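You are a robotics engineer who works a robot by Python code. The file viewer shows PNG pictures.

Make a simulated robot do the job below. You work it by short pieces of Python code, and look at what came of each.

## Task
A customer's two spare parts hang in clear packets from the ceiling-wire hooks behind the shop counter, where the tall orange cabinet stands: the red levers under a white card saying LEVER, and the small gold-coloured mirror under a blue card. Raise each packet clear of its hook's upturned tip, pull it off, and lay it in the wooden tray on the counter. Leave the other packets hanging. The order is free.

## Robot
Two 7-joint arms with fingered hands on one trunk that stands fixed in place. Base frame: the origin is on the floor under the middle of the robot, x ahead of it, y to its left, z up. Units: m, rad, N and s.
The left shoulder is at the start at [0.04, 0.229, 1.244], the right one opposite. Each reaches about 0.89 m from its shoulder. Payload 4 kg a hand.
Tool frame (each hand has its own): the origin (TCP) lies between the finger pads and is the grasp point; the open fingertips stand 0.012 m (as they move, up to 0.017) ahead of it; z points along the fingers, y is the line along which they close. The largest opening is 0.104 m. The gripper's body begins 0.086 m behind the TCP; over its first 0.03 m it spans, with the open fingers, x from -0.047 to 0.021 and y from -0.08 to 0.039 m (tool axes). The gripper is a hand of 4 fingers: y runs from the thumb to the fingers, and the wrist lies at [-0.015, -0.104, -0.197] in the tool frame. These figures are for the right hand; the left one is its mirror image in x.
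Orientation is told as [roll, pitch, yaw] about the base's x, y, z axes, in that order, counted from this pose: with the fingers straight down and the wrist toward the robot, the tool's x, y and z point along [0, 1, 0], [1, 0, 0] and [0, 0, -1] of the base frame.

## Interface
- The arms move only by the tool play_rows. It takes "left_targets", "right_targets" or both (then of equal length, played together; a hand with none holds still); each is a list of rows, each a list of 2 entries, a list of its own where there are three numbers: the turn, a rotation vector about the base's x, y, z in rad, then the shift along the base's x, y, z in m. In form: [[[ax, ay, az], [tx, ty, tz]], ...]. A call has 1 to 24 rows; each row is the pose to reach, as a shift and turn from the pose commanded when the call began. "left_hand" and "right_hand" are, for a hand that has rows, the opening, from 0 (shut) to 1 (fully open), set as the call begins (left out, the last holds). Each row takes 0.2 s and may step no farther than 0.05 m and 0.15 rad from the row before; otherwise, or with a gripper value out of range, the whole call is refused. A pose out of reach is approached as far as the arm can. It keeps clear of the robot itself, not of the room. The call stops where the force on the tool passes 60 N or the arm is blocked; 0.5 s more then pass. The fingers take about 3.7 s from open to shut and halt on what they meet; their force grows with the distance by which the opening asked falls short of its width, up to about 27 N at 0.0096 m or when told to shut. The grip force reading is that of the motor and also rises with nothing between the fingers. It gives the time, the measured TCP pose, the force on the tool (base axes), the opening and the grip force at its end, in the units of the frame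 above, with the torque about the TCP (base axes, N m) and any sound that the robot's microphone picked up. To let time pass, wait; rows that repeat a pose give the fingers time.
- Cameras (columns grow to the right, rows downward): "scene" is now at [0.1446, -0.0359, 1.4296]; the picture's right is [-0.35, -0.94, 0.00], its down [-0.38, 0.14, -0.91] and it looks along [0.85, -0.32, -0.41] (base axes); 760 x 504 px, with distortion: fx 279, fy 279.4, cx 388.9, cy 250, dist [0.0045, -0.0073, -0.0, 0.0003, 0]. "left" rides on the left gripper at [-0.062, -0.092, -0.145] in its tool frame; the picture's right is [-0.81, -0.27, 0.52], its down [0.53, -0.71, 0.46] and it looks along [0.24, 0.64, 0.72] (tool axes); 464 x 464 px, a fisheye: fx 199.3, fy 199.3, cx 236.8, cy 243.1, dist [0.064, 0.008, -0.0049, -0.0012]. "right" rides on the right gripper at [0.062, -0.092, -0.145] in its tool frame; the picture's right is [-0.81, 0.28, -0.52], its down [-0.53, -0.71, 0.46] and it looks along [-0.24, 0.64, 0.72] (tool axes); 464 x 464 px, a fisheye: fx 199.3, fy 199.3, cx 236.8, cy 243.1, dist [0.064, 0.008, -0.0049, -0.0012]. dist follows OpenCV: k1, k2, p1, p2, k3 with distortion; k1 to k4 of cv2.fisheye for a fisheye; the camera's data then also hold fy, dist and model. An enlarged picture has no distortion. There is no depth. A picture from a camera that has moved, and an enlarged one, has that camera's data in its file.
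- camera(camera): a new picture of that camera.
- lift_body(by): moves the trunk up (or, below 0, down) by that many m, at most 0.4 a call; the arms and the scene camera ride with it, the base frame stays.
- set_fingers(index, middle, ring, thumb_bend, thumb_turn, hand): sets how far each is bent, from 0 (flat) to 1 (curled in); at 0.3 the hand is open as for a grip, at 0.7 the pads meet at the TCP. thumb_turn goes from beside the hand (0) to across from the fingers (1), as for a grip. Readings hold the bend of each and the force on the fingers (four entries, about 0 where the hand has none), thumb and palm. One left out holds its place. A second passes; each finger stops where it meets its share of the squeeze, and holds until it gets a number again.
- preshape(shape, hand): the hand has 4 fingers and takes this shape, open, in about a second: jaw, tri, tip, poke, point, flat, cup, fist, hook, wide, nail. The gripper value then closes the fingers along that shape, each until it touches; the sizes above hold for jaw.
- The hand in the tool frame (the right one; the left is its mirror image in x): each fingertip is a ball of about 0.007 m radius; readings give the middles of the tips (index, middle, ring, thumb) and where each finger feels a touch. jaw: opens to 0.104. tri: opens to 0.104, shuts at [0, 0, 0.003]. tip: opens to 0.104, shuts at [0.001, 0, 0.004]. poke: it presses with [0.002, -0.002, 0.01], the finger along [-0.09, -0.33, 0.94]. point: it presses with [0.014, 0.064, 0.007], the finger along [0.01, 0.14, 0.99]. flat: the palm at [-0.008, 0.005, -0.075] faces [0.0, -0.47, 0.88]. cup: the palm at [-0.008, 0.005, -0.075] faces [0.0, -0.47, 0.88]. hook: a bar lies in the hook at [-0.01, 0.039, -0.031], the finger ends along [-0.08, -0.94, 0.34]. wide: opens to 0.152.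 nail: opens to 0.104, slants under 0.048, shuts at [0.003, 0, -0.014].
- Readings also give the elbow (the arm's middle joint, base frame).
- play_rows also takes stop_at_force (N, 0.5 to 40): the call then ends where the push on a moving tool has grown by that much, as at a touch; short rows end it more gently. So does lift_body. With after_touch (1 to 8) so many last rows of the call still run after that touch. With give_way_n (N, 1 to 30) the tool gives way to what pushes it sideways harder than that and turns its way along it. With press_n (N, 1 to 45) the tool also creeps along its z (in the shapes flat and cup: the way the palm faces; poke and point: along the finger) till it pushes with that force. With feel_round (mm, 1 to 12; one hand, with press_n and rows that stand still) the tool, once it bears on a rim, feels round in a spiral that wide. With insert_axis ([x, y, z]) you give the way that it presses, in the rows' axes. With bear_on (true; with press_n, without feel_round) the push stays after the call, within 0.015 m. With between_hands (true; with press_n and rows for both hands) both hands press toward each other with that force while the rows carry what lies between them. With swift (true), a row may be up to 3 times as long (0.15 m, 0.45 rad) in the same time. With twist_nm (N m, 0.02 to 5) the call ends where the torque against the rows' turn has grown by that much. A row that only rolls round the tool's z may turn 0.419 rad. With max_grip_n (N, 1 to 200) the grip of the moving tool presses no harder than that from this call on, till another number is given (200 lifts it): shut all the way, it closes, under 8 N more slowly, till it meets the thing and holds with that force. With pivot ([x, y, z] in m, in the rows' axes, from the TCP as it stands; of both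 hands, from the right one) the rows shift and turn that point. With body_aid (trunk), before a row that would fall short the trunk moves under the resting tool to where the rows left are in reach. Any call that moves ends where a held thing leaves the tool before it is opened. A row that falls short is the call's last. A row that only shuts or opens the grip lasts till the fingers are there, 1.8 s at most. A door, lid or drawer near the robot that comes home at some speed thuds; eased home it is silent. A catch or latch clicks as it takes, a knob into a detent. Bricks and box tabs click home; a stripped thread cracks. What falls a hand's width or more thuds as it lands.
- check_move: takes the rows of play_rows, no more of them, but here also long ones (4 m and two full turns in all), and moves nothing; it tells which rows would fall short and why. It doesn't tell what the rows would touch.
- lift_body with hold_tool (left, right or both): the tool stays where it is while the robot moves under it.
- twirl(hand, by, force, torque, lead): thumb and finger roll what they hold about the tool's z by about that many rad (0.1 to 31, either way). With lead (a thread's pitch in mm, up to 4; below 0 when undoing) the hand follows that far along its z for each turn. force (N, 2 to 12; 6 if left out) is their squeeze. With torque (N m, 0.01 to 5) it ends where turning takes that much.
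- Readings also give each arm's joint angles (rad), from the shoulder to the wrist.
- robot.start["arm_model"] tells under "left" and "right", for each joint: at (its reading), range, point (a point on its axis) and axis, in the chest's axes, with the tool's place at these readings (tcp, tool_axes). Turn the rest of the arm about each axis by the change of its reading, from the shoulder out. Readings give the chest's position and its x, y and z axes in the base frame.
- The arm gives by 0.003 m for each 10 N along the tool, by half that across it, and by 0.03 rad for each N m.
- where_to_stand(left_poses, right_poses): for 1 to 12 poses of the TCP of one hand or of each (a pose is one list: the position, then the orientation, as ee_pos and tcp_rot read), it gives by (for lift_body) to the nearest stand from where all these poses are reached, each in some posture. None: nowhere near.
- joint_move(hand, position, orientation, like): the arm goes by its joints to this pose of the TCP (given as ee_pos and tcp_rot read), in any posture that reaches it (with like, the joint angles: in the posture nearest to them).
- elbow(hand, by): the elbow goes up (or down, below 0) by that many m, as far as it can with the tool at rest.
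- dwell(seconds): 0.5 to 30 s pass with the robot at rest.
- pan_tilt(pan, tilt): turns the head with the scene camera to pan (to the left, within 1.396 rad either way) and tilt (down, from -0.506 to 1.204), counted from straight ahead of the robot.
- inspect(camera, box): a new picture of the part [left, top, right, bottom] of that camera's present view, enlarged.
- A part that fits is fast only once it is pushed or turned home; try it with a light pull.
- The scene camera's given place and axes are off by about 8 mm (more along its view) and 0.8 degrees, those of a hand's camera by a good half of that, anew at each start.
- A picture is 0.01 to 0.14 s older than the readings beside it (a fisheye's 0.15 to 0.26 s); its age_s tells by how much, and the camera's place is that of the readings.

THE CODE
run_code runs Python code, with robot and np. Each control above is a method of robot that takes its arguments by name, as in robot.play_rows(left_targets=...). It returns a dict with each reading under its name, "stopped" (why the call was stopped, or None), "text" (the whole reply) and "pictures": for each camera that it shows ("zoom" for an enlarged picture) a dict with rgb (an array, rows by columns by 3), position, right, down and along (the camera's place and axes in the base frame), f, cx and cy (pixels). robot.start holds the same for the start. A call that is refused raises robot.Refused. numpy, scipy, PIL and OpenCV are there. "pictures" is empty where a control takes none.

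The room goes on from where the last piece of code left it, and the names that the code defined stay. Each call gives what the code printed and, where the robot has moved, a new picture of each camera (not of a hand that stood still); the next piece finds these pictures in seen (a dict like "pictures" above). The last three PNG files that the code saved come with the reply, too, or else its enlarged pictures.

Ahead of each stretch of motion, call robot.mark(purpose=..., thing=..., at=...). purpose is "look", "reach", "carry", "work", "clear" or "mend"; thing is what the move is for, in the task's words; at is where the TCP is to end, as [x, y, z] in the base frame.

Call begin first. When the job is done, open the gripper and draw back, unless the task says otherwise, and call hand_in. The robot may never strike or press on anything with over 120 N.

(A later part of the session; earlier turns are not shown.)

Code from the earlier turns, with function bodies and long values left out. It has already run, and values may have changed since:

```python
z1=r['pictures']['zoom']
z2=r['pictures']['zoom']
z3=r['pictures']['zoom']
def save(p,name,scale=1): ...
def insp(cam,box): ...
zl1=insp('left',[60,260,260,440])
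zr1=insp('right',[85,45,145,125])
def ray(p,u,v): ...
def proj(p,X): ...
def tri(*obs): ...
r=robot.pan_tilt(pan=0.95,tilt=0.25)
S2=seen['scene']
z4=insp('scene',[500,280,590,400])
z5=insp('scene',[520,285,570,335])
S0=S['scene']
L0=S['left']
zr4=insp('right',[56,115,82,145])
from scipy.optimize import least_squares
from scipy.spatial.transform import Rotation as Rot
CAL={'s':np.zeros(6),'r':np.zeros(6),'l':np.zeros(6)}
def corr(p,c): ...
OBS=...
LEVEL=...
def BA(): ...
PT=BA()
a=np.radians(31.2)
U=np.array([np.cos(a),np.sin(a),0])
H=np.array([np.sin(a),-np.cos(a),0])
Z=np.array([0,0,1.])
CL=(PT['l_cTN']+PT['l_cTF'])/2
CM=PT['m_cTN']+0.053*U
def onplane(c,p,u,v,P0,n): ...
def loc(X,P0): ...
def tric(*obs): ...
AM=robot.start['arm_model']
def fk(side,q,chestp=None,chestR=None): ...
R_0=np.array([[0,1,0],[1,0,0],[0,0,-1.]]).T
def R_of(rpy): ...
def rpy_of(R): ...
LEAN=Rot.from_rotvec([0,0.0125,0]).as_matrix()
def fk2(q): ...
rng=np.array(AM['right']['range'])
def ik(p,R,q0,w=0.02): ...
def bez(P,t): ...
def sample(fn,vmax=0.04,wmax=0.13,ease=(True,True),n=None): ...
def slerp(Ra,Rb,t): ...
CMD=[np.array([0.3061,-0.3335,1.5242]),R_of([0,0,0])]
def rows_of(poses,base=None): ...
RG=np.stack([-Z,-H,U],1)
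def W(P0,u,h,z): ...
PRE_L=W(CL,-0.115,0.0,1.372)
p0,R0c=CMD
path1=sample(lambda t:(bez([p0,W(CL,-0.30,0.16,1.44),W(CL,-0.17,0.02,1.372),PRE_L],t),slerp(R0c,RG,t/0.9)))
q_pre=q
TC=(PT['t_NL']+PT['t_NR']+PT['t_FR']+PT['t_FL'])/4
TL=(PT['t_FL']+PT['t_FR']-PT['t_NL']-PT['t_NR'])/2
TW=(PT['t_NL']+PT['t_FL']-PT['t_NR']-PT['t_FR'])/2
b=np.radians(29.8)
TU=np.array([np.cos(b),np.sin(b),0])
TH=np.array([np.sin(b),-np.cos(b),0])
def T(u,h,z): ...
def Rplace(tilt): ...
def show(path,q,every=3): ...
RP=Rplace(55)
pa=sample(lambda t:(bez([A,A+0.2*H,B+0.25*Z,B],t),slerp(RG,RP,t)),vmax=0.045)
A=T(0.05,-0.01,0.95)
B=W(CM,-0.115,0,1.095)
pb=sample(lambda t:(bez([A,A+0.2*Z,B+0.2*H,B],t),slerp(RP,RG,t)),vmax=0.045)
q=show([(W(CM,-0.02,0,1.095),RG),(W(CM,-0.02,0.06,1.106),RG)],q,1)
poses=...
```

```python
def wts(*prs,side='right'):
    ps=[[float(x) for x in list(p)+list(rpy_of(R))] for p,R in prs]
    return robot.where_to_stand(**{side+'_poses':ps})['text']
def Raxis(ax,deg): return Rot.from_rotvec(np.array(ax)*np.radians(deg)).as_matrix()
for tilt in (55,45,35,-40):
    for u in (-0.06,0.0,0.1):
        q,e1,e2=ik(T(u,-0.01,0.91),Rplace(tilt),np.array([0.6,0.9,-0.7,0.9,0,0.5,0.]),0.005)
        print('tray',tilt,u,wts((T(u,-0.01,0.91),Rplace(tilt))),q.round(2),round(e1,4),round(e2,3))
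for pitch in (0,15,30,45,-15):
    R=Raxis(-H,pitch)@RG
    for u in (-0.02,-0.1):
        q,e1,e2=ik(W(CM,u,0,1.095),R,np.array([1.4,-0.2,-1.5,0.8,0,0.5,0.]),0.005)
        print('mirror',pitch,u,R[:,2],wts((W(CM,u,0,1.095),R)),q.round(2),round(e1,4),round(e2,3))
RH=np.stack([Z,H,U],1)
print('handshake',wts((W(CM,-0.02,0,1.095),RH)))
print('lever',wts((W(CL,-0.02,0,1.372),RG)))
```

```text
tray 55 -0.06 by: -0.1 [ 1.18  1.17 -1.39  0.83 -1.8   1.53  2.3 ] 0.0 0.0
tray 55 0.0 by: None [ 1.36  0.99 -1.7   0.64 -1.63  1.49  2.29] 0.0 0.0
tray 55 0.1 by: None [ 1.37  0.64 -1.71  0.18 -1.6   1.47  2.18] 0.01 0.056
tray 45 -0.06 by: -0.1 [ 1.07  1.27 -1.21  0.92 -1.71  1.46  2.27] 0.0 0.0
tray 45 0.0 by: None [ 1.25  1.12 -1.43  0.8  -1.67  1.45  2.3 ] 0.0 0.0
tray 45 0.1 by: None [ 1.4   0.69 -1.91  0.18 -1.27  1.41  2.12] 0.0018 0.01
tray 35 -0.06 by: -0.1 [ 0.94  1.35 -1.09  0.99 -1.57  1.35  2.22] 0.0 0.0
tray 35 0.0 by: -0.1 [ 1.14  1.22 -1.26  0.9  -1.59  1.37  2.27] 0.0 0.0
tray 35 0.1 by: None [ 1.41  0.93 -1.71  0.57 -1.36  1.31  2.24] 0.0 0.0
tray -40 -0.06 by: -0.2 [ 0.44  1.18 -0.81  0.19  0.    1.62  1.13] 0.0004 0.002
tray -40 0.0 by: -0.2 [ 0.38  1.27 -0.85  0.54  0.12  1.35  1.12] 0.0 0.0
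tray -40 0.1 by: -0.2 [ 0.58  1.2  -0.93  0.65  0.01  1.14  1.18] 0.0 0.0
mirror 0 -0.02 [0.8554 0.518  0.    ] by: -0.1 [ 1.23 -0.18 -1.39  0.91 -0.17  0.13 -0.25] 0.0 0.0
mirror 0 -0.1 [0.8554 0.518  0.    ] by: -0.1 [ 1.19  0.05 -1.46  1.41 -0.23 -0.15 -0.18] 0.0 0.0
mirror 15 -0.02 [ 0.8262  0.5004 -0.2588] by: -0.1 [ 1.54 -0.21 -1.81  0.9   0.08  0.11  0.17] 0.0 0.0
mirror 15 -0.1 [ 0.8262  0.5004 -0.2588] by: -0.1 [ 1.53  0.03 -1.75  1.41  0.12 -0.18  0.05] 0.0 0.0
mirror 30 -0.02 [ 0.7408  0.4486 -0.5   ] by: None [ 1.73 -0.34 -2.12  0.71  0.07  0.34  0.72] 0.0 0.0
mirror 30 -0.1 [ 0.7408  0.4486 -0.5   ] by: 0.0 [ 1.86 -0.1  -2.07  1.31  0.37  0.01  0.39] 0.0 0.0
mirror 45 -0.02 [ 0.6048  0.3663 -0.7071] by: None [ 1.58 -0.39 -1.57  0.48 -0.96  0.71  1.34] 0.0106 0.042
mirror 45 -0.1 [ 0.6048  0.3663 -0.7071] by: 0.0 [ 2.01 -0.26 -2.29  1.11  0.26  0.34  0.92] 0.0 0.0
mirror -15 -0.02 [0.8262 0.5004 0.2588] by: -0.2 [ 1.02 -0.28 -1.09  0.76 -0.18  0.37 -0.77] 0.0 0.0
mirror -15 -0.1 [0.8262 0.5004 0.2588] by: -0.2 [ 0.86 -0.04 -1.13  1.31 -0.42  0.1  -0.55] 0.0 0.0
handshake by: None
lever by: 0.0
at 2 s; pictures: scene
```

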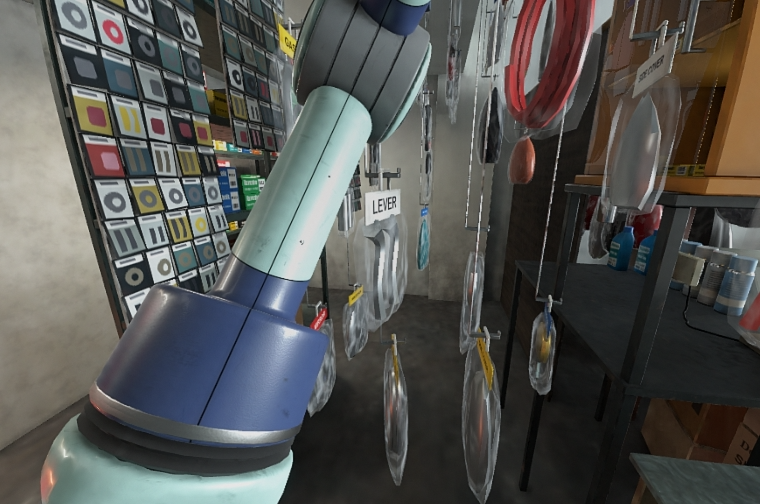

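```python
def chk(poses):
    try: return robot.check_move(right_targets=rows_of(poses))['text']
    except robot.Refused as e: return 'REFUSED '+str(e)
for nm,pr in [('mirror',(W(CM,-0.02,0,1.095),RG)),('mirror pre',(W(CM,-0.1,0,1.095),RG)),('mirror p15',(W(CM,-0.02,0,1.1),Raxis(-H,15)@RG)),('tray55',(T(0,-0.01,0.91),Rplace(55))),('tray45 .1',(T(0.08,-0.04,0.91),Rplace(45))),('tray45 -.06',(T(-0.06,-0.01,0.91),Rplace(45))),('tray-40',(T(0,-0.01,0.92),Rplace(-40)))]:
    print(nm,chk([pr]),'\n')
```

```text
mirror right hand would fall short: row 1 (row 1: joint 1, 2 at its end (1 is at the shoulder); short by 0.406 m and 1.152 rad; another posture of the arm reaches the last pose; with body_aid the robot looks for a place from which the rows are in reach)
right fingertips at the last pose, as now bent (base frame): [[0.632, 0.369, 1.089], [0.633, 0.371, 1.106], [0.629, 0.369, 1.123], [0.692, 0.269, 1.095]] 

mirror pre right hand would fall short: row 1 (row 1: joint 1, 2 at its end (1 is at the shoulder); short by 0.341 m and 1.03 rad; another posture of the arm reaches the last pose; with body_aid the robot looks for a place from which the rows are in reach)
right fingertips at the last pose, as now bent (base frame): [[0.564, 0.328, 1.089], [0.564, 0.329, 1.106], [0.561, 0.327, 1.123], [0.624, 0.227, 1.095]] 

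mirror p15 right hand would fall short: row 1 (row 1: joint 2 at its end (1 is at the shoulder); short by 0.392 m and 1.082 rad; another posture of the arm reaches the last pose; with body_aid the robot looks for a place from which the rows are in reach)
right fingertips at the last pose, as now bent (base frame): [[0.631, 0.369, 1.094], [0.635, 0.372, 1.11], [0.635, 0.372, 1.127], [0.692, 0.269, 1.099]] 

tray55 right hand would fall short: row 1 (row 1: joint 1 at its end (1 is at the shoulder); short by 0.055 m and 0.087 rad; another posture of the arm reaches the last pose; with body_aid the robot looks for a place from which the rows are in reach)
right fingertips at the last pose, as now bent (base frame): [[0.463, -0.656, 0.861], [0.471, -0.671, 0.859], [0.482, -0.684, 0.862], [0.408, -0.694, 0.957]] 

tray45 .1 right hand would fall short: row 1 (row 1: joint 1 at its end (1 is at the shoulder); short by 0.043 m and 0.052 rad; another posture of the arm reaches the last pose; with body_aid the robot looks for a place from which the rows are in reach)
right fingertips at the last pose, as now bent (base frame): [[0.524, -0.586, 0.867], [0.533, -0.601, 0.866], [0.544, -0.614, 0.868], [0.456, -0.632, 0.95]] 

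tray45 -.06 every row is in reach
right fingertips at the last pose, as now bent (base frame): [[0.418, -0.682, 0.867], [0.426, -0.697, 0.866], [0.437, -0.71, 0.868], [0.349, -0.728, 0.95]] 

tray-40 every row is in reach
right fingertips at the last pose, as now bent (base frame): [[0.476, -0.649, 0.955], [0.486, -0.663, 0.955], [0.492, -0.679, 0.958], [0.401, -0.698, 0.881]]
at 2 s; pictures: scene
```

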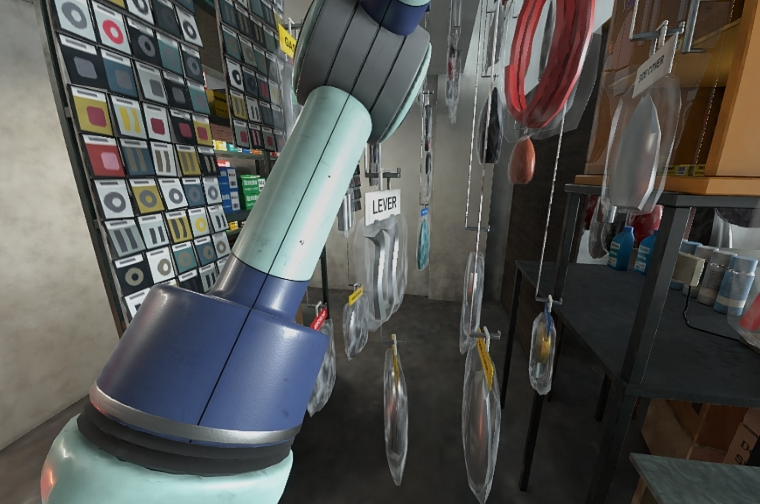

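```python
qs=np.array(r['right_joint angles']) if 'right_joint angles' in r else np.array(robot.start['right_joint angles'])
def ik_fix(p,R,q0,j,val):
    def f(q):
        pp,RR,_=fk2(q)
        return np.concatenate([(pp-p)*10,Rot.from_matrix(RR@R.T).as_rotvec()*2,[q[j]-val],0.001*(q-q0)])
    s=least_squares(f,np.clip(q0,rng[:,0]+.011,rng[:,1]-.011),bounds=(rng[:,0]+.01,rng[:,1]-.01))
    return s.x,np.linalg.norm(s.fun[:6])
def jpath(qa,qb,n=11): return [fk2(qa+(qb-qa)*t) for t in np.linspace(0,1,n)]
for PP in (PRE_L,W(CL,-0.15,0.03,1.375)):
  print('target',PP)
  for j1 in (0.8,1.1,1.4,1.7):
    for seed in ([j1,0.7,-1.1,2.1,1.5,-0.5,-1.],[j1,0.7,-1.1,2.1,-1.5,0.5,1.]):
        q,e=ik_fix(PP,RG,np.array(seed),0,j1)
        P=np.array([f[0] for f in jpath(qs,q,21)])
        d=(P[-1]-P[0]);d/=np.linalg.norm(d)
        dev=np.linalg.norm((P-P[0])-np.outer((P-P[0])@d,d),axis=1).max()
        print(j1,q.round(2),round(e,4),'dev',dev.round(3),'len',np.linalg.norm(np.diff(P,axis=0),axis=1).sum().round(2),'zmin',P[:,2].min().round(3),'zmax',P[:,2].max().round(3),'elbow',fk2(q)[2][3].round(2))
```

```text
target [ 0.5102 -0.0002  1.372 ]
0.8 [ 0.94 -0.19 -0.    2.16  1.03 -1.62 -1.67] 0.0678 dev 0.326 len 0.92 zmin 1.213 zmax 1.524 elbow [ 0.34 -0.16  1.07]
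0.8 [ 0.94 -0.19 -0.    2.16 -2.12  1.62  1.47] 0.0679 dev 0.281 len 0.94 zmin 1.368 zmax 1.577 elbow [ 0.34 -0.16  1.07]
1.1 [ 1.1   0.41 -0.42  2.14  1.29 -1.04 -1.38] 0.0 dev 0.288 len 0.84 zmin 1.274 zmax 1.524 elbow [ 0.35 -0.36  1.12]
1.1 [ 1.1   0.41 -0.42  2.14 -1.86  1.04  1.76] 0.0 dev 0.289 len 0.96 zmin 1.372 zmax 1.569 elbow [ 0.35 -0.36  1.12]
1.4 [ 1.4   0.75 -0.86  2.14  1.4  -0.59 -1.24] 0.0 dev 0.271 len 0.81 zmin 1.318 zmax 1.524 elbow [ 0.32 -0.45  1.21]
1.4 [ 1.4   0.75 -0.86  2.14 -1.74  0.59  1.9 ] 0.0 dev 0.299 len 1.01 zmin 1.372 zmax 1.557 elbow [ 0.32 -0.45  1.21]
1.7 [ 1.7   0.87 -1.23  2.14  1.44 -0.34 -1.16] 0.0 dev 0.267 len 0.81 zmin 1.341 zmax 1.524 elbow [ 0.3  -0.47  1.28]
1.7 [ 1.7   0.87 -1.23  2.14 -1.7   0.34  1.98] 0.0 dev 0.309 len 1.08 zmin 1.372 zmax 1.546 elbow [ 0.3  -0.47  1.28]
target [ 0.4958 -0.044   1.375 ]
0.8 [ 0.95  0.04 -0.    2.21  1.22 -1.52 -1.56] 0.0718 dev 0.288 len 0.81 zmin 1.247 zmax 1.524 elbow [ 0.35 -0.24  1.06]
0.8 [ 0.95  0.04 -0.    2.21 -1.92  1.52  1.58] 0.0719 dev 0.265 len 0.87 zmin 1.37 zmax 1.598 elbow [ 0.35 -0.24  1.06]
1.1 [ 1.1   0.6  -0.4   2.19  1.44 -0.96 -1.39] 0.0 dev 0.255 len 0.74 zmin 1.3 zmax 1.524 elbow [ 0.33 -0.41  1.13]
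1.1 [ 1.1   0.6  -0.4   2.19 -1.7   0.96  1.75] 0.0 dev 0.274 len 0.89 zmin 1.375 zmax 1.586 elbow [ 0.33 -0.41  1.13]
1.4 [ 1.4   0.91 -0.84  2.19  1.6  -0.55 -1.36] 0.0 dev 0.24 len 0.71 zmin 1.336 zmax 1.524 elbow [ 0.29 -0.49  1.22]
1.4 [ 1.4   0.91 -0.84  2.19 -1.54  0.55  1.78] 0.0 dev 0.284 len 0.94 zmin 1.375 zmax 1.567 elbow [ 0.29 -0.49  1.22]
1.7 [ 1.7   1.01 -1.21  2.19  1.74 -0.34 -1.41] 0.0 dev 0.234 len 0.71 zmin 1.352 zmax 1.524 elbow [ 0.26 -0.51  1.28]
1.7 [ 1.7   1.01 -1.21  2.19 -1.41  0.34  1.73] 0.0 dev 0.296 len 0.99 zmin 1.375 zmax 1.546 elbow [ 0.26 -0.51  1.28]
at 2 s; pictures: none, as the robot has not moved
```

```python
from scipy.optimize import minimize
def metrics(q):
    F=jpath(qs,q,13);P=np.array([f[0] for f in F])
    d=(P[-1]-P[0]);d/=np.linalg.norm(d)
    dev=np.linalg.norm((P-P[0])-np.outer((P-P[0])@d,d),axis=1).max()
    L=np.linalg.norm(np.diff(P,axis=0),axis=1).sum()+np.linalg.norm(P[-1]-PRE_L)
    ang=sum(np.linalg.norm(Rot.from_matrix(b[1]@a[1].T).as_rotvec()) for a,b in zip(F[:-1],F[1:]))+np.linalg.norm(Rot.from_matrix(RG@F[-1][1].T).as_rotvec())
    return L,ang,dev,min(P[0,2],P[-1,2])-P[:,2].min(),P
for j2 in (1.35,1.2):
    def cost(x):
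        q=np.insert(x,1,j2);L,ang,dev,sink,P=metrics(q)
        return L+0.12*ang+10*max(0,dev-0.17)+10*max(0,sink-0.025)+0.02*(q[0]-1.2)**2+2*max(0,q[3]-2.35)
    o=minimize(cost,np.array([1.2,-0.6,2.2,1.7,-0.6,-1.2]),method='Nelder-Mead',options=dict(maxfev=500))
    q=np.insert(o.x,1,j2);L,ang,dev,sink,P=metrics(q)
    print(j2,q.round(2),L,ang,dev,sink);print(P.round(3));print(fk2(q)[1],fk2(q)[2][[3,5]])
    if j2==1.2: qI=q
```

```text
1.35 [ 0.64  1.35 -0.08  2.34  2.98 -0.08 -1.93] 0.46122471550106703 3.128105622299668 0.05367945127245759 0.002053329954857963
[[ 0.306 -0.334  1.524]
 [ 0.322 -0.336  1.504]
 [ 0.339 -0.334  1.485]
 [ 0.354 -0.328  1.468]
 [ 0.37  -0.317  1.454]
 [ 0.383 -0.303  1.444]
 [ 0.396 -0.288  1.438]
 [ 0.406 -0.271  1.435]
 [ 0.415 -0.254  1.434]
 [ 0.423 -0.239  1.435]
 [ 0.429 -0.224  1.437]
 [ 0.433 -0.21   1.438]
 [ 0.437 -0.197  1.436]]
[[-0.3811 -0.3544  0.8539]
 [ 0.6498  0.5544  0.5201]
 [-0.6577  0.7531  0.0191]] [[ 0.1261 -0.5642  1.1983]
 [ 0.3112 -0.3672  1.3637]]
1.2 [ 0.49  1.2   0.9   2.27  2.07 -1.13 -0.7 ] 0.49314710915246085 2.573113723475435 0.034026106475112054 0.0043488758350578305
[[ 0.306 -0.334  1.524]
 [ 0.309 -0.342  1.512]
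 [ 0.312 -0.348  1.5  ]
 [ 0.316 -0.351  1.489]
 [ 0.319 -0.353  1.479]
 [ 0.321 -0.352  1.471]
 [ 0.324 -0.35   1.464]
 [ 0.325 -0.346  1.459]
 [ 0.325 -0.341  1.456]
 [ 0.324 -0.336  1.454]
 [ 0.322 -0.329  1.454]
 [ 0.318 -0.323  1.456]
 [ 0.312 -0.316  1.458]]
[[-0.3613 -0.1063  0.9264]
 [ 0.4759  0.8333  0.2812]
 [-0.8018  0.5425 -0.2504]] [[ 0.1199 -0.5583  1.161 ]
 [ 0.1453 -0.4658  1.463 ]]
at 2 s; pictures: none, as the robot has not moved
```

```python
def cost(q):
    L,ang,dev,sink,P=metrics(q)
    return L+0.12*ang+10*max(0,dev-0.15)**2*20+200*max(0,sink-0.02)**2
o=minimize(cost,np.array([1.1,1.15,-0.5,2.2,2.0,-0.6,-1.4]),method='L-BFGS-B',bounds=[(0.95,1.6),(0.8,1.15),(-1.2,-0.2),(1.8,2.36),(1.2,2.3),(-1.3,-0.45),(-2.2,0)],options=dict(maxfun=400))
qI=o.x;L,ang,dev,sink,P=metrics(qI)
print(qI.round(2),L,ang,dev,sink);print(P.round(3));pI,RI,pts=fk2(qI);print(RI,pts[[3,5]],loc(pI,CL),rpy_of(RI))
for f in jpath(qs,qI,6): print(f[2][3].round(2),f[2][5].round(2))
pth=sample(lambda t:(bez([pI,W(CL,-0.15,0.01,1.372),PRE_L],t),slerp(RI,RG,t)))
q=show(pth,qI,2)
q=show([(W(CL,-0.022,0,1.372),RG),(W(CL,-0.022,0.06,1.383),RG)],q,1)
q=show(pa,q);q=show([(T(0.0,-0.01,0.91),RP)],q);q=show(pb,q)
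q=show([(W(CM,-0.06,0,1.095),RG),(W(CM,-0.02,0,1.095),RG),(W(CM,-0.02,0.06,1.106),RG)],q,1)
```

```text
[ 0.97  1.15 -0.2   2.18  2.3  -0.67 -1.24] 0.5742539914613642 2.764304307452348 0.1252181489556799 0.021130330924071794
[[ 0.306 -0.334  1.524]
 [ 0.316 -0.357  1.506]
 [ 0.327 -0.374  1.487]
 [ 0.341 -0.385  1.466]
 [ 0.357 -0.388  1.447]
 [ 0.374 -0.383  1.429]
 [ 0.392 -0.371  1.413]
 [ 0.408 -0.351  1.402]
 [ 0.422 -0.324  1.395]
 [ 0.432 -0.292  1.393]
 [ 0.438 -0.254  1.396]
 [ 0.437 -0.214  1.403]
 [ 0.428 -0.172  1.414]]
[[-0.5271 -0.4401  0.7271]
 [ 0.3119  0.6957  0.6472]
 [-0.7905  0.5679 -0.2294]] [[ 0.1925 -0.5405  1.1831]
 [ 0.3385 -0.377   1.412 ]] [-0.2742  0.1045  1.4142] [-1.2884 -0.6039  2.1348]
[ 0.01 -0.46  1.5 ] [ 0.2  -0.35  1.72]
[ 0.   -0.52  1.43] [ 0.21 -0.44  1.66]
[ 0.02 -0.55  1.35] [ 0.23 -0.48  1.58]
[ 0.06 -0.57  1.28] [ 0.27 -0.49  1.5 ]
[ 0.12 -0.57  1.22] [ 0.31 -0.45  1.45]
[ 0.19 -0.54  1.18] [ 0.34 -0.38  1.41]
0 [ 0.4325 -0.1611  1.411 ] [ 1.    1.13 -0.25  2.19  2.25 -0.65 -1.23] 0.0 0.0 elbow [ 0.2  -0.54  1.18] wrist [ 0.34 -0.37  1.41]
2 [ 0.4543 -0.1079  1.396 ] [ 1.15  1.02 -0.47  2.21  1.98 -0.59 -1.18] 0.0 0.0 elbow [ 0.24 -0.51  1.19] wrist [ 0.36 -0.31  1.4 ]
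4 [ 0.4819 -0.047   1.3803] [ 1.27  0.86 -0.67  2.2   1.64 -0.59 -1.15] 0.0 0.0 elbow [ 0.29 -0.48  1.19] wrist [ 0.38 -0.25  1.39]
6 [ 0.5028 -0.0097  1.3728] [ 1.33  0.75 -0.77  2.16  1.44 -0.63 -1.21] 0.0 0.0 elbow [ 0.32 -0.45  1.2 ] wrist [ 0.39 -0.2   1.39]
8 [ 0.5102 -0.0002  1.372 ] [ 1.36  0.72 -0.81  2.14  1.39 -0.64 -1.26] 0.0 0.0 elbow [ 0.33 -0.44  1.2 ] wrist [ 0.4  -0.19  1.39]
0 [0.5897 0.048  1.372 ] [ 1.4   0.52 -0.88  1.83  1.45 -0.62 -1.49] 0.0 0.0 elbow [ 0.37 -0.38  1.2 ] wrist [ 0.48 -0.14  1.39]
1 [ 0.6208 -0.0033  1.383 ] [ 1.36  0.55 -0.77  1.72  1.67 -0.71 -1.74] 0.0 0.0 elbow [ 0.36 -0.39  1.2 ] wrist [ 0.51 -0.19  1.4 ]
0 [ 0.6256 -0.0121  1.3829] [ 1.38  0.57 -0.78  1.72  1.65 -0.72 -1.68] 0.0 0.0 elbow [ 0.36 -0.4   1.2 ] wrist [ 0.51 -0.2   1.4 ]
3 [ 0.6434 -0.0952  1.3748] [ 1.49  0.7  -0.82  1.72  1.53 -0.88 -1.31] 0.0 0.0 elbow [ 0.33 -0.43  1.24] wrist [ 0.49 -0.25  1.44]
6 [ 0.6304 -0.2112  1.3509] [ 1.57  0.88 -0.85  1.72  1.53 -1.13 -1.06] 0.0 0.0 elbow [ 0.29 -0.48  1.26] wrist [ 0.47 -0.32  1.47]
9 [ 0.5953 -0.3341  1.3132] [ 1.61  1.06 -0.88  1.69  1.56 -1.38 -0.95] 0.0 0.0 elbow [ 0.24 -0.52  1.27] wrist [ 0.45 -0.39  1.47]
12 [ 0.5506 -0.4499  1.2638] [ 1.61  1.2  -0.93  1.62  1.55 -1.58 -0.92] 0.0 0.0 elbow [ 0.2  -0.54  1.26] wrist [ 0.44 -0.46  1.46]
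15 [ 0.5024 -0.556   1.1989] [ 1.56  1.3  -1.02  1.49  1.47 -1.72 -0.92] 0.0 0.0 elbow [ 0.17 -0.55  1.26] wrist [ 0.45 -0.54  1.41]
18 [ 0.4614 -0.6375  1.1171] [ 1.48  1.3  -1.13  1.28  1.34 -1.78 -0.9 ] 0.0 0.0 elbow [ 0.18 -0.55  1.24] wrist [ 0.47 -0.6   1.34]
21 [ 0.4413 -0.6747  1.0278] [ 1.38  1.16 -1.24  0.94  1.22 -1.78 -0.85] 0.0 0.0 elbow [ 0.22 -0.53  1.22] wrist [ 0.52 -0.63  1.23]
23 [ 0.4401 -0.6768  1.    ] [ 1.35  1.07 -1.28  0.78  1.2  -1.77 -0.84] 0.0 0.0 elbow [ 0.24 -0.52  1.21] wrist [ 0.54 -0.64  1.2 ]
0 [ 0.4401 -0.6768  0.91  ] [ 1.2   0.99 -1.28  0.64  1.23 -1.58 -0.87] 0.0 0.0 elbow [ 0.26 -0.5   1.17] wrist [ 0.54 -0.64  1.11]
0 [ 0.4837 -0.6514  0.9595] [ 1.33  0.91 -1.28  0.6   1.19 -1.66 -0.88] 0.0 0.0 elbow [ 0.28 -0.48  1.19] wrist [ 0.57 -0.61  1.16]
3 [ 0.494  -0.6108  1.0204] [ 1.32  1.19 -1.19  1.21  1.31 -1.62 -0.78] 0.0 0.0 elbow [ 0.21 -0.54  1.21] wrist [ 0.52 -0.57  1.24]
6 [ 0.5193 -0.5052  1.0647] [ 1.31  1.29 -1.12  1.65  1.39 -1.47 -0.69] 0.0 0.0 elbow [ 0.18 -0.55  1.22] wrist [ 0.48 -0.48  1.28]
9 [ 0.5468 -0.3788  1.0872] [ 1.3   1.23 -1.09  1.92  1.33 -1.3  -0.57] 0.0 0.0 elbow [ 0.19 -0.54  1.22] wrist [ 0.46 -0.38  1.29]
12 [ 0.5713 -0.2501  1.0978] [ 1.29  1.06 -1.1   2.06  1.14 -1.17 -0.45] 0.0 0.0 elbow [ 0.24 -0.52  1.2 ] wrist [ 0.44 -0.28  1.28]
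15 [ 0.5917 -0.1204  1.1017] [ 1.25  0.81 -1.14  2.08  0.87 -1.07 -0.38] 0.0 0.0 elbow [ 0.3  -0.46  1.17] wrist [ 0.44 -0.19  1.25]
18 [0.6057 0.0102 1.1013] [ 1.2   0.55 -1.2   1.99  0.6  -0.92 -0.41] 0.0 0.0 elbow [ 0.35 -0.39  1.14] wrist [ 0.44 -0.09  1.22]
21 [0.6084 0.1415 1.0981] [ 1.15  0.3  -1.28  1.78  0.37 -0.65 -0.51] 0.0 0.0 elbow [ 0.37 -0.3   1.11] wrist [ 0.45 -0.    1.17]
24 [0.5898 0.2476 1.0952] [ 1.11  0.11 -1.34  1.54  0.2  -0.29 -0.63] 0.0 0.0 elbow [ 0.37 -0.24  1.09] wrist [0.46 0.06 1.12]
26 [0.5795 0.269  1.095 ] [ 1.1   0.07 -1.36  1.48  0.16 -0.18 -0.67] 0.0 0.0 elbow [ 0.37 -0.22  1.09] wrist [0.46 0.08 1.11]
0 [0.6265 0.2974 1.095 ] [ 1.19 -0.05 -1.41  1.19  0.2  -0.02 -0.63] 0.0 0.0 elbow [ 0.37 -0.18  1.12] wrist [0.51 0.11 1.11]
1 [0.6608 0.3182 1.095 ] [ 1.27 -0.18 -1.47  0.91  0.23  0.13 -0.58] 0.0 0.0 elbow [ 0.37 -0.14  1.14] wrist [0.55 0.13 1.11]
2 [0.6918 0.2668 1.106 ] [ 1.33 -0.07 -1.52  0.94  0.25  0.2  -0.51] 0.0 0.0 elbow [ 0.39 -0.18  1.16] wrist [0.58 0.08 1.12]
at 2 s; pictures: none, as the robot has not moved
```

```python
def rd(r):
    global LAST
    LAST=r
    print('t',r['time'],'stopped',r['stopped'],'pos',r['right_ee_pos'],'rot',r['right_tcp_rot'],'F',r['right_contact_force'],'T',r['right_torque'],'open',r['right_opening'],'grip',r['right_gripper_force'],'ff',r['right_finger forces'],'q',r['right_joint angles'],'elbow',r['right_elbow'],'left',r['left_ee_pos'],r['left_contact_force'],'chest',r['chest position'])
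    ex=[k for k in r if k not in robot.start]
    for k in ex: print('  ',k,r[k])
def meas(r=None):
    r=r or LAST
    return [np.array(r['right_ee_pos']),R_of(r['right_tcp_rot'])]
def play(poses,**kw):
    global CMD
    r=robot.play_rows(right_targets=rows_of(poses),**kw);rd(r)
    CMD=meas(r) if r['stopped'] else [poses[-1][0].copy(),poses[-1][1].copy()]
    m=meas(r);print('  err',(m[0]-poses[-1][0]).round(4),Rot.from_matrix(m[1]@poses[-1][1].T).as_rotvec().round(3))
    return r
fl=lambda v:[round(float(x),4) for x in v]
robot.mark(purpose='look',thing='the packet of red levers',at=fl(CMD[0]))
r=robot.pan_tilt(pan=-0.42,tilt=0.3)
robot.mark(purpose='reach',thing='the packet of red levers',at=fl(W(CL,-0.022,0,1.372)))
r=robot.joint_move(hand='right',position=fl(pI),orientation=fl(rpy_of(RI)),like=fl(qI));rd(r)
CMD=meas(r)
if r['stopped'] is None and np.linalg.norm(CMD[0]-pI)<0.01:
    CMD=[pI.copy(),RI.copy()]
    t=chk(pth);print(t)
    if t.startswith('every row'): r=play(pth,right_hand=0.85)
```

```text
t 8.6 stopped None pos [0.4276, -0.1719, 1.4148] rot [-1.29, -0.605, 2.138] F [0.0, -1.0, 0.5] T [-0.02, 0.01, 0.02] open 0.1037 grip 0.0 ff [0.1, 0.0, 0.1, 0.0, 0.0, 0.0] q [0.143, 2.005, 0.183, 2.178, 0.801, 0.644, 0.428] elbow [0.0473, -0.5402, 1.3986] left [0.3128, 0.0199, 1.4643] [-0.4, -0.1, 0.0] chest [0.0169, 0.0003, 1.244]
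every row is in reach
right fingertips at the last pose, as now bent (base frame): [[0.483, 0.051, 1.366], [0.483, 0.052, 1.383], [0.48, 0.05, 1.4], [0.542, -0.05, 1.372]]
t 11.6 stopped None pos [0.511, 0.0006, 1.3727] rot [-1.566, 0.006, 2.125] F [-0.2, 0.1, -0.1] T [0.01, 0.0, -0.03] open 0.0906 grip 0.1 ff [0.0, 0.0, 0.0, 0.0, 0.1, 0.0] q [-0.782, 2.297, 1.124, 2.133, 1.562, 0.115, -1.059] elbow [0.2223, -0.4685, 1.4114] left [0.3129, 0.02, 1.4643] [-0.4, 1.1, -0.9] chest [0.0171, 0.0004, 1.2437]
   right joints allow a turn about the tool's z of [1.745, -0.524]
  err [0.0008 0.0008 0.0007] [-0.008  0.001  0.01 ]
at 12 s; pictures: scene, right
```

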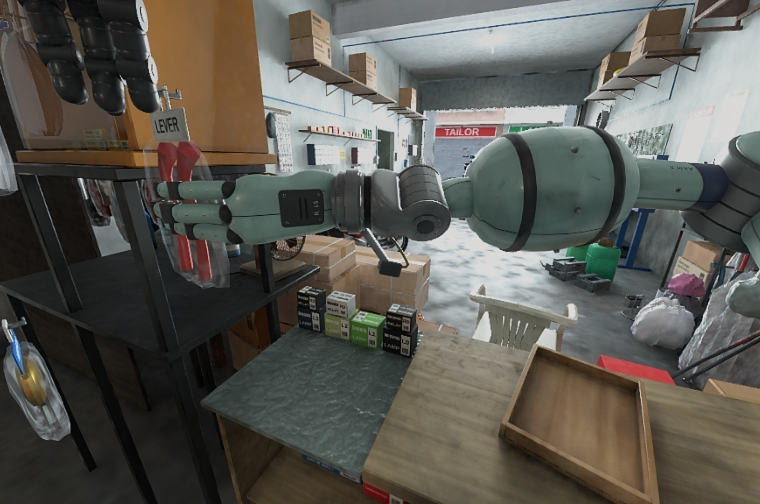

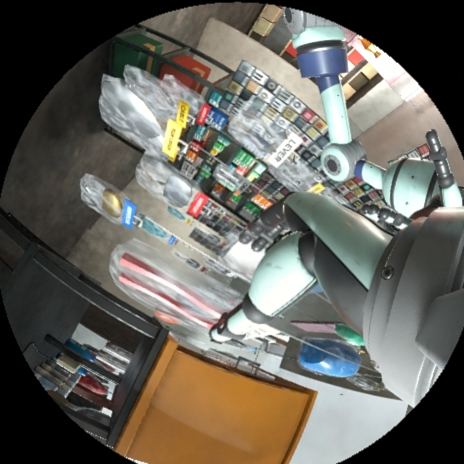

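```python
S3=seen['scene'];R3=seen['right']
zr5=insp('right',[100,220,290,380]); save(zr5,'a.png',2)
zr6=insp('right',[70,160,160,240]); save(zr6,'b.png',2)
z6=insp('scene',[135,80,205,150]); save(z6,'c.png',1.5)
for n in ('l_cTN','l_cBN','l_cTF','l_tiptop','l_tipbot'): print(n,proj(corr(zr5,CAL['r']),PT[n])*2,proj(corr(z6,CAL['s']),PT[n])*1.5)
for n in ('m_cTN','m_cBN','m_cTF','m_tiptop','m_tipbot'): print(n,proj(corr(zr6,CAL['r']),PT[n])*2)
```

```text
l_cTN [[880.0683 539.4044]] [[716.6652 294.8597]]
l_cBN [[796.8585 494.0212]] [[784.1656 653.9554]]
l_cTF [[709.5898 565.4598]] [[364.4027 364.9993]]
l_tiptop [[828.6498 633.8733]] [[658.1917 103.0843]]
l_tipbot [[806.145  624.6234]] [[690.5946 212.5992]]
m_cTN [[748.1731 586.5574]]
m_cBN [[647.3775 525.1503]]
m_cTF [[696.4729 751.3296]]
m_tiptop [[766.6566 751.8324]]
m_tipbot [[736.3799 734.6303]]
at 12 s; pictures: a.png, b.png, c.png
```

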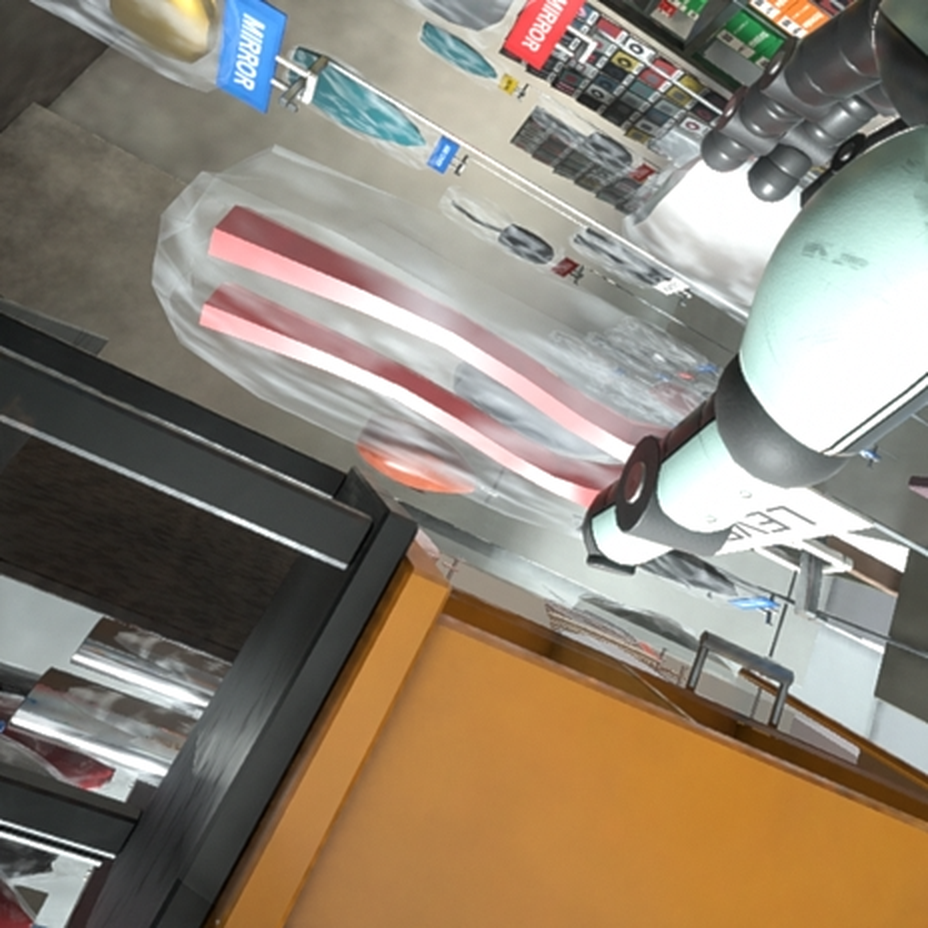

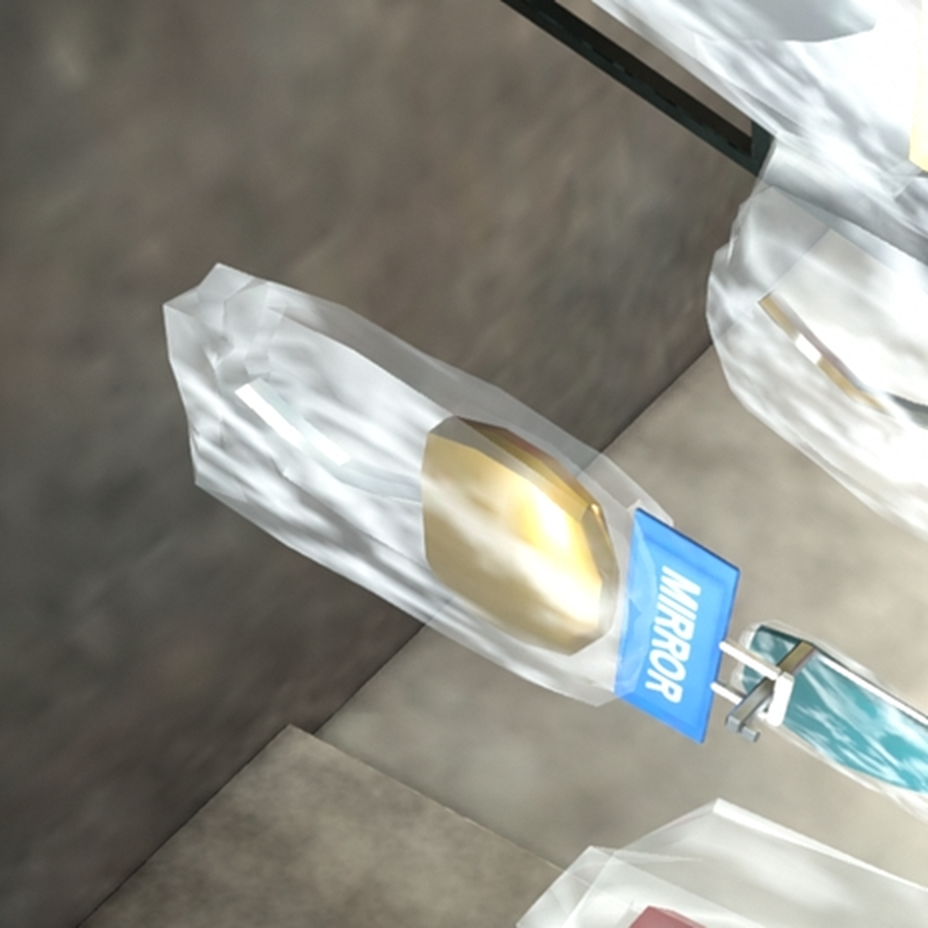

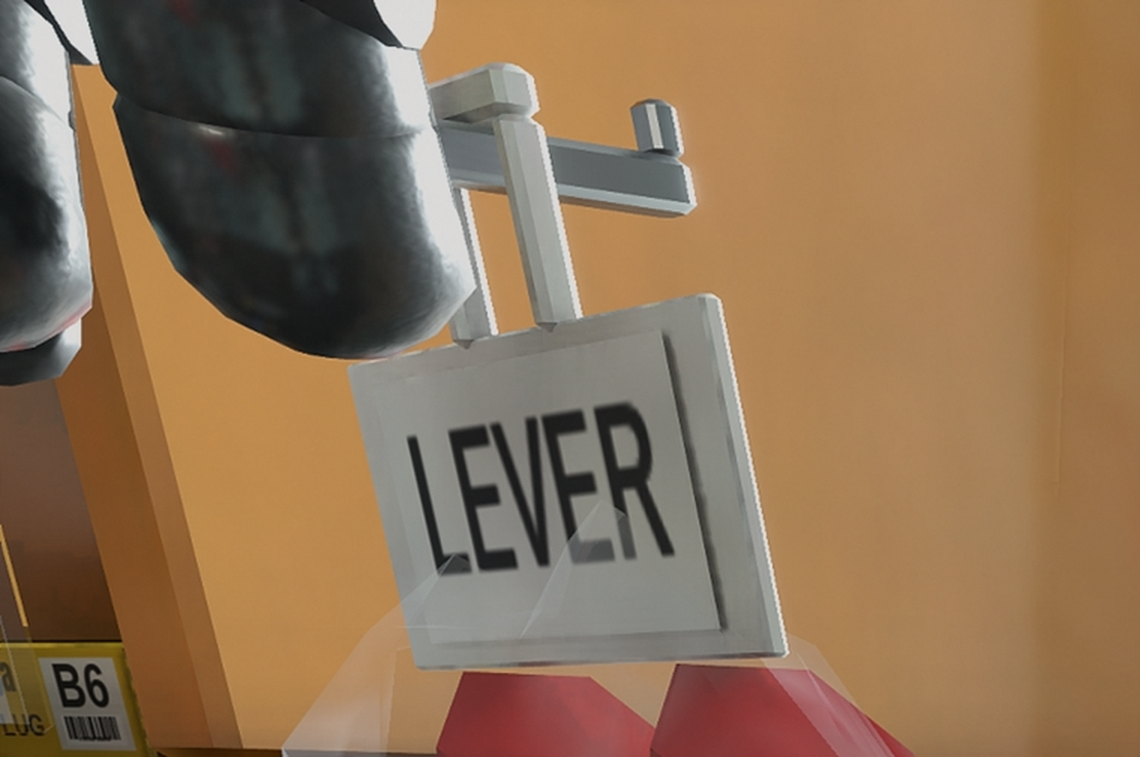

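```python
OBS['l_cTN']+=[('r',zr5,870/2,526/2),('s',z6,710/1.5,296/1.5)]
OBS['l_cBN']+=[('s',z6,782/1.5,655/1.5)]
OBS['l_cTF']+=[('s',z6,352/1.5,365/1.5)]
OBS['l_tiptop']+=[('s',z6,653/1.5,101/1.5)]
OBS['l_tipbot']+=[('s',z6,692/1.5,212/1.5),('r',zr5,802/2,611/2)]
OBS['m_cTN']+=[('r',zr6,739/2,567/2)]
OBS['m_cBN']+=[('r',zr6,637/2,508/2)]
OBS['m_cTF']=[('r',zr4,544/2,287/2),('r',zr6,702/2,742/2)]
OBS['m_tiptop']+=[('r',zr6,758/2,737/2)]
OBS['m_tipbot']+=[('r',zr6,726/2,723/2)]
OBS['m_loopBN']+=[('r',zr6,722/2,645/2)]
OBS['m_loopBF']=[('r',zr4,482/2,390/2),('r',zr6,713/2,686/2),('s',z5,616/1.5,326/1.5)]
OBS['t_NL']+=[('s',S3,503,421)];OBS['t_FL']+=[('s',S3,535,343)];OBS['t_FR']+=[('s',S3,644,381)]
LEVEL+=[('m_cTN','m_cTF')]
PT=BA()
for n,v in PT.items():
    if n[:2] in('l_','m_','t_','y1'): print(n,v,[ (proj(corr(p,CAL[c]),v)[0]-[u,w]).round(1).tolist() for c,p,u,w in OBS[n]])
CL0=CL.copy()
CL=(PT['l_cTN']+PT['l_cTF'])/2;CM=(PT['m_cTN']+PT['m_cTF'])/2
for k in 'lm':
    d=PT[k+'_cTF']-PT[k+'_cTN'];print(k,np.linalg.norm(d),np.degrees(np.arctan2(d[1],d[0])))
print(CL,CM,loc(CL,CL0))
for uv in [(275,147),(200,173),(160,215),(153,275),(190,355),(290,410),(400,185),(560,260),(215,243),(205,315),(450,345),(430,410),(620,450)]:
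    print('lever',uv,loc(onplane('r',zr5,uv[0]/2,uv[1]/2,CL,H),CL))
for uv in [(220,265),(165,305),(197,483),(370,322),(520,405),(400,610),(590,705),(440,425),(595,510),(580,652),(428,565),(245,390)]:
    print('mirror',uv,loc(onplane('r',zr6,uv[0]/2,uv[1]/2,CM,H),CM))
for nm,uv in dict(tiptop=(653,101),bartop=(660,152),barbot=(670,213)).items(): print(nm,onplane('s',z6,uv[0]/1.5,uv[1]/1.5,CL,U))
for nm,uv in dict(posttop=(518,119),postbot=(558,323)).items(): print(nm,onplane('s',z6,uv[0]/1.5,uv[1]/1.5,CL-0.013*U,U))
```

```text
cost 24.595993953470355 {'s': array([-0.0111, -0.0067, -0.0166, -0.    ,  0.0052,  0.0065]), 'r': array([-0.0044,  0.0006,  0.0043, -0.0005,  0.0008, -0.0011]), 'l': array([ 0.0075,  0.0066, -0.006 ,  0.0024,  0.0018, -0.0012])}
l_tiptop [0.6195 0.0436 1.5099] [[-0.6, -0.5], [-0.4, -0.1], [0.7, 2.2], [0.9, 0.9]]
l_tipbot [0.6183 0.042  1.4984] [[0.8, -0.1], [0.2, 0.3], [-1.6, 0.4], [-2.4, -1.1], [-0.4, 0.9]]
l_corner [0.595  0.0806 1.5013] [[0.1, 0.1], [-0.0, 0.1]]
l_cTN [0.5636 0.0314 1.4827] [[-1.0, 0.1], [0.2, 0.9], [1.9, 0.3], [0.5, 0.1], [1.6, 1.0]]
l_cBN [0.5632 0.0313 1.4473] [[-0.0, 0.2], [0.7, 0.5], [0.0, -1.4], [0.0, 0.3]]
l_cTF [0.656  0.0872 1.4828] [[-0.1, 0.8], [-1.9, -1.0], [-0.8, 1.3], [4.1, 0.6]]
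l_loopBN [0.5966 0.0518 1.4833] [[0.4, 0.4], [-0.1, -0.6]]
l_loopTN [0.5967 0.0519 1.5042] [[0.6, 0.5], [-0.1, -1.0]]
l_loopBF [0.6189 0.0652 1.483 ] [[0.5, 0.5], [-0.1, -0.9]]
m_corner [0.6642 0.3468 1.1921] [[-1.4, 0.9], [0.9, 0.0], [2.0, -0.1]]
m_tiptop [0.6877 0.31   1.2001] [[-1.8, -0.1], [0.4, 0.9], [1.5, 2.3], [-0.0, 0.2]]
m_tipbot [0.6882 0.3087 1.1887] [[1.1, -0.8], [1.1, 1.1], [-2.0, -1.7], [-0.2, -0.5]]
m_cTN [0.6306 0.2984 1.173 ] [[-0.0, 0.6], [-2.3, 0.4], [0.0, 1.9], [0.2, 1.0]]
m_cBN [0.6311 0.2984 1.1378] [[0.4, 0.1], [-0.9, 0.3], [-0.0, 0.2], [0.1, 0.1]]
m_cTF [0.7258 0.354  1.1728] [[-1.1, 0.6], [-0.0, 0.2]]
m_loopBN [0.6678 0.3198 1.1725] [[0.8, -2.3], [-1.3, -0.6], [2.1, -0.6], [-0.2, -0.9]]
m_loopTN [0.6661 0.319  1.1947] [[0.4, 0.8], [0.1, -0.2]]
y1_corner [0.4339 0.3292 1.1996] [[0.2, 0.2], [-0.6, -0.6]]
y1_cTN [0.4181 0.2747 1.1804] [[0.1, 0.0], [0.4, 0.6]]
y1_bot [0.407  0.2587 0.9569] [[0.0, 0.0], [0.0, 0.1]]
t_NL [ 0.4701 -0.4697  0.8829] [[1.0, -0.3], [0.1, -0.3], [0.3, -0.2], [-0.3, 1.1]]
t_NR [ 0.2399 -0.5999  0.8821] [[1.4, -1.4], [-0.3, -0.1]]
t_FR [ 0.4141 -0.9076  0.8836] [[-0.3, 1.0], [0.4, -0.2], [0.1, 0.6]]
t_FL [ 0.6428 -0.7739  0.8831] [[0.4, 0.1], [-0.5, -0.6], [-0.1, 0.3]]
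t_NLb [ 0.4724 -0.4716  0.8374] [[0.9, 0.3], [0.0, -0.3]]
t_NRb [ 0.2404 -0.6015  0.8376] [[0.2, 0.6], [0.2, -0.1]]
m_loopBF [0.6909 0.3328 1.1727] [[0.6, -0.2], [-0.1, -0.3], [0.6, -0.3]]
l 0.10795247783163084 31.14709996449723
m 0.11019670917566764 30.320000089009245
[0.6098 0.0593 1.4828] [0.6782 0.3262 1.1729] [0.0011 0.0007 1.4828]
lever (275, 147) [-0.0802  0.      1.2694]
lever (200, 173) [-0.0467  0.      1.2521]
lever (160, 215) [-0.0065  0.      1.2412]
lever (153, 275) [0.0474 0.     1.2387]
lever (190, 355) [0.1214 0.     1.2543]
lever (290, 410) [0.132  0.     1.3014]
lever (400, 185) [-0.0943  0.      1.299 ]
lever (560, 260) [-0.1015  0.      1.34  ]
lever (215, 243) [-0.007  -0.      1.2584]
lever (205, 315) [0.062  0.     1.2583]
lever (450, 345) [-0.0225 -0.      1.3347]
lever (430, 410) [0.0434 0.     1.3467]
lever (620, 450) [-0.0105  0.      1.4055]
mirror (220, 265) [-0.0502 -0.      1.0058]
mirror (165, 305) [-0.0155  0.      0.9834]
mirror (197, 483) [ 0.0762 -0.      0.978 ]
mirror (370, 322) [-0.0657 -0.      1.0524]
mirror (520, 405) [-0.0699 -0.      1.0991]
mirror (400, 610) [0.0842 0.     1.0522]
mirror (590, 705) [ 0.0751 -0.      1.1277]
mirror (440, 425) [-0.0378 -0.      1.0727]
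mirror (595, 510) [-0.0421 -0.      1.1245]
mirror (580, 652) [0.0432 0.     1.1225]
mirror (428, 565) [ 0.0437 -0.      1.065 ]
mirror (245, 390) [0.004  0.     1.0055]
tiptop [0.6193 0.0436 1.5099]
bartop [0.6192 0.0439 1.5045]
barbot [0.6191 0.0441 1.4981]
posttop [0.5986 0.0528 1.5035]
postbot [0.5985 0.053  1.483 ]
at 12 s; pictures: none, as the robot has not moved
```

```python
GL=W(CL,-0.024,0.0,1.357)
c0=CMD[0].copy()
pth=sample(lambda t:(bez([c0,W(CL,-0.08,0,1.357),GL],t),RG),vmax=0.022)
r=play(pth,right_hand=0.75)
R4=robot.camera(camera='right')['pictures']['right'];save(R4,'a.png',2)
if r['stopped'] is None and np.linalg.norm(r['right_contact_force'])<2.5:
    r=play([(GL,RG)]*2,right_hand=0.0,max_grip_n=14)
    print(r['text'])
z7=insp('scene',[135,80,205,150]); save(z7,'c.png',1.5)
```

```text
t 13.5 stopped None pos [0.5897, 0.0469, 1.3567] rot [-1.569, 0.001, 2.117] F [-0.6, -0.9, -0.7] T [-0.05, 0.03, -0.02] open 0.0768 grip 0.0 ff [0.0, 0.0, 0.0, 0.1, 0.1, 0.0] q [-0.895, 2.525, 1.1, 1.852, 1.417, 0.222, -0.93] elbow [0.2807, -0.4059, 1.42] left [0.313, 0.0199, 1.4643] [-0.1, 0.1, -1.0] chest [0.0173, 0.0003, 1.2435]
   right joints allow a turn about the tool's z of [0.873, 0.0]
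  err [ 0.0004  0.     -0.0003] [-0.002  0.001  0.002]
t 16.1 stopped None pos [0.5894, 0.0473, 1.3572] rot [-1.569, 0.003, 2.119] F [0.0, 1.2, 0.2] T [-0.07, -0.05, -0.02] open 0.0292 grip 14.0 ff [7.4, 4.8, 2.4, 0.0, 14.0, 0.0] q [-0.894, 2.527, 1.098, 1.85, 1.415, 0.222, -0.929] elbow [0.2807, -0.4059, 1.42] left [0.3127, 0.0201, 1.4643] [0.2, 0.3, -0.2] chest [0.0171, 0.0004, 1.2436]
   left_mean force [0.1, 0.03, -0.1]
   right_mean force [0.03, 0.27, 0.17]
   right_touch [[0.0054, 0.0147, 0.004], [-0.0103, 0.0163, 0.0045], [-0.0279, 0.0157, 0.0011], [0.0007, -0.0206, 0.0029]]
   right joints allow a turn about the tool's z of [0.873, 0.0]
  err [0.0001 0.0004 0.0002] [-0.003 -0.     0.004]
time: 16.1
left_ee_pos: [0.3127, 0.0201, 1.4643]
left_tcp_rot: [0.002, 0.002, 0.004]
left_contact_force: [0.2, 0.3, -0.2]
left_mean force: [0.1, 0.03, -0.1]
left_torque: [-0.04, 0.01, 0.01]
left_opening: 0.1037
left_gripper_force: 0.1
left_shape: jaw
left_bend: [0.3, 0.3, 0.3, 0.3, 0.97]
left_finger forces: [0.1, 0.0, 0.0, 0.0, 0.0, 0.1]
left_fingertips: [[-0.0057, 0.0581, 0.0025], [0.0117, 0.0587, 0.0042], [0.0282, 0.0599, 0.0], [0.0002, -0.0591, 0.0021]]
left_joint angles: [2.529, 0.337, -1.215, 1.679, 1.93, -1.976, 1.468]
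left_elbow: [0.2228, 0.3153, 1.5227]
right_ee_pos: [0.5894, 0.0473, 1.3572]
right_tcp_rot: [-1.569, 0.003, 2.119]
right_contact_force: [0.0, 1.2, 0.2]
right_mean force: [0.03, 0.27, 0.17]
right_torque: [-0.07, -0.05, -0.02]
right_opening: 0.0292
right_gripper_force: 14.0
right_shape: jaw
right_bend: [0.6, 0.6, 0.6, 0.57, 1.0]
right_finger forces: [7.4, 4.8, 2.4, 0.0, 14.0, 0.0]
right_fingertips: [[0.0055, 0.0196, 0.0036], [-0.011, 0.0208, 0.004], [-0.0285, 0.0214, 0.0006], [0.0001, -0.0256, 0.0026]]
right_touch: [[0.0054, 0.0147, 0.004], [-0.0103, 0.0163, 0.0045], [-0.0279, 0.0157, 0.0011], [0.0007, -0.0206, 0.0029]]
right_joint angles: [-0.894, 2.527, 1.098, 1.85, 1.415, 0.222, -0.929]
right_elbow: [0.2807, -0.4059, 1.42]
right joints allow a turn about the tool's z of: [0.873, 0.0]
trunk travel left (down, up): [-0.449, 0.058]
chest position: [0.0171, 0.0004, 1.2436]
chest axes: [[0.9999, 0.0, -0.0134], [0.0, 1.0, 0.0], [0.0134, 0.0, 0.9999]]
head pan, tilt: [-0.421, 0.298]
at 16 s; pictures: scene, right, a.png, c.png
```

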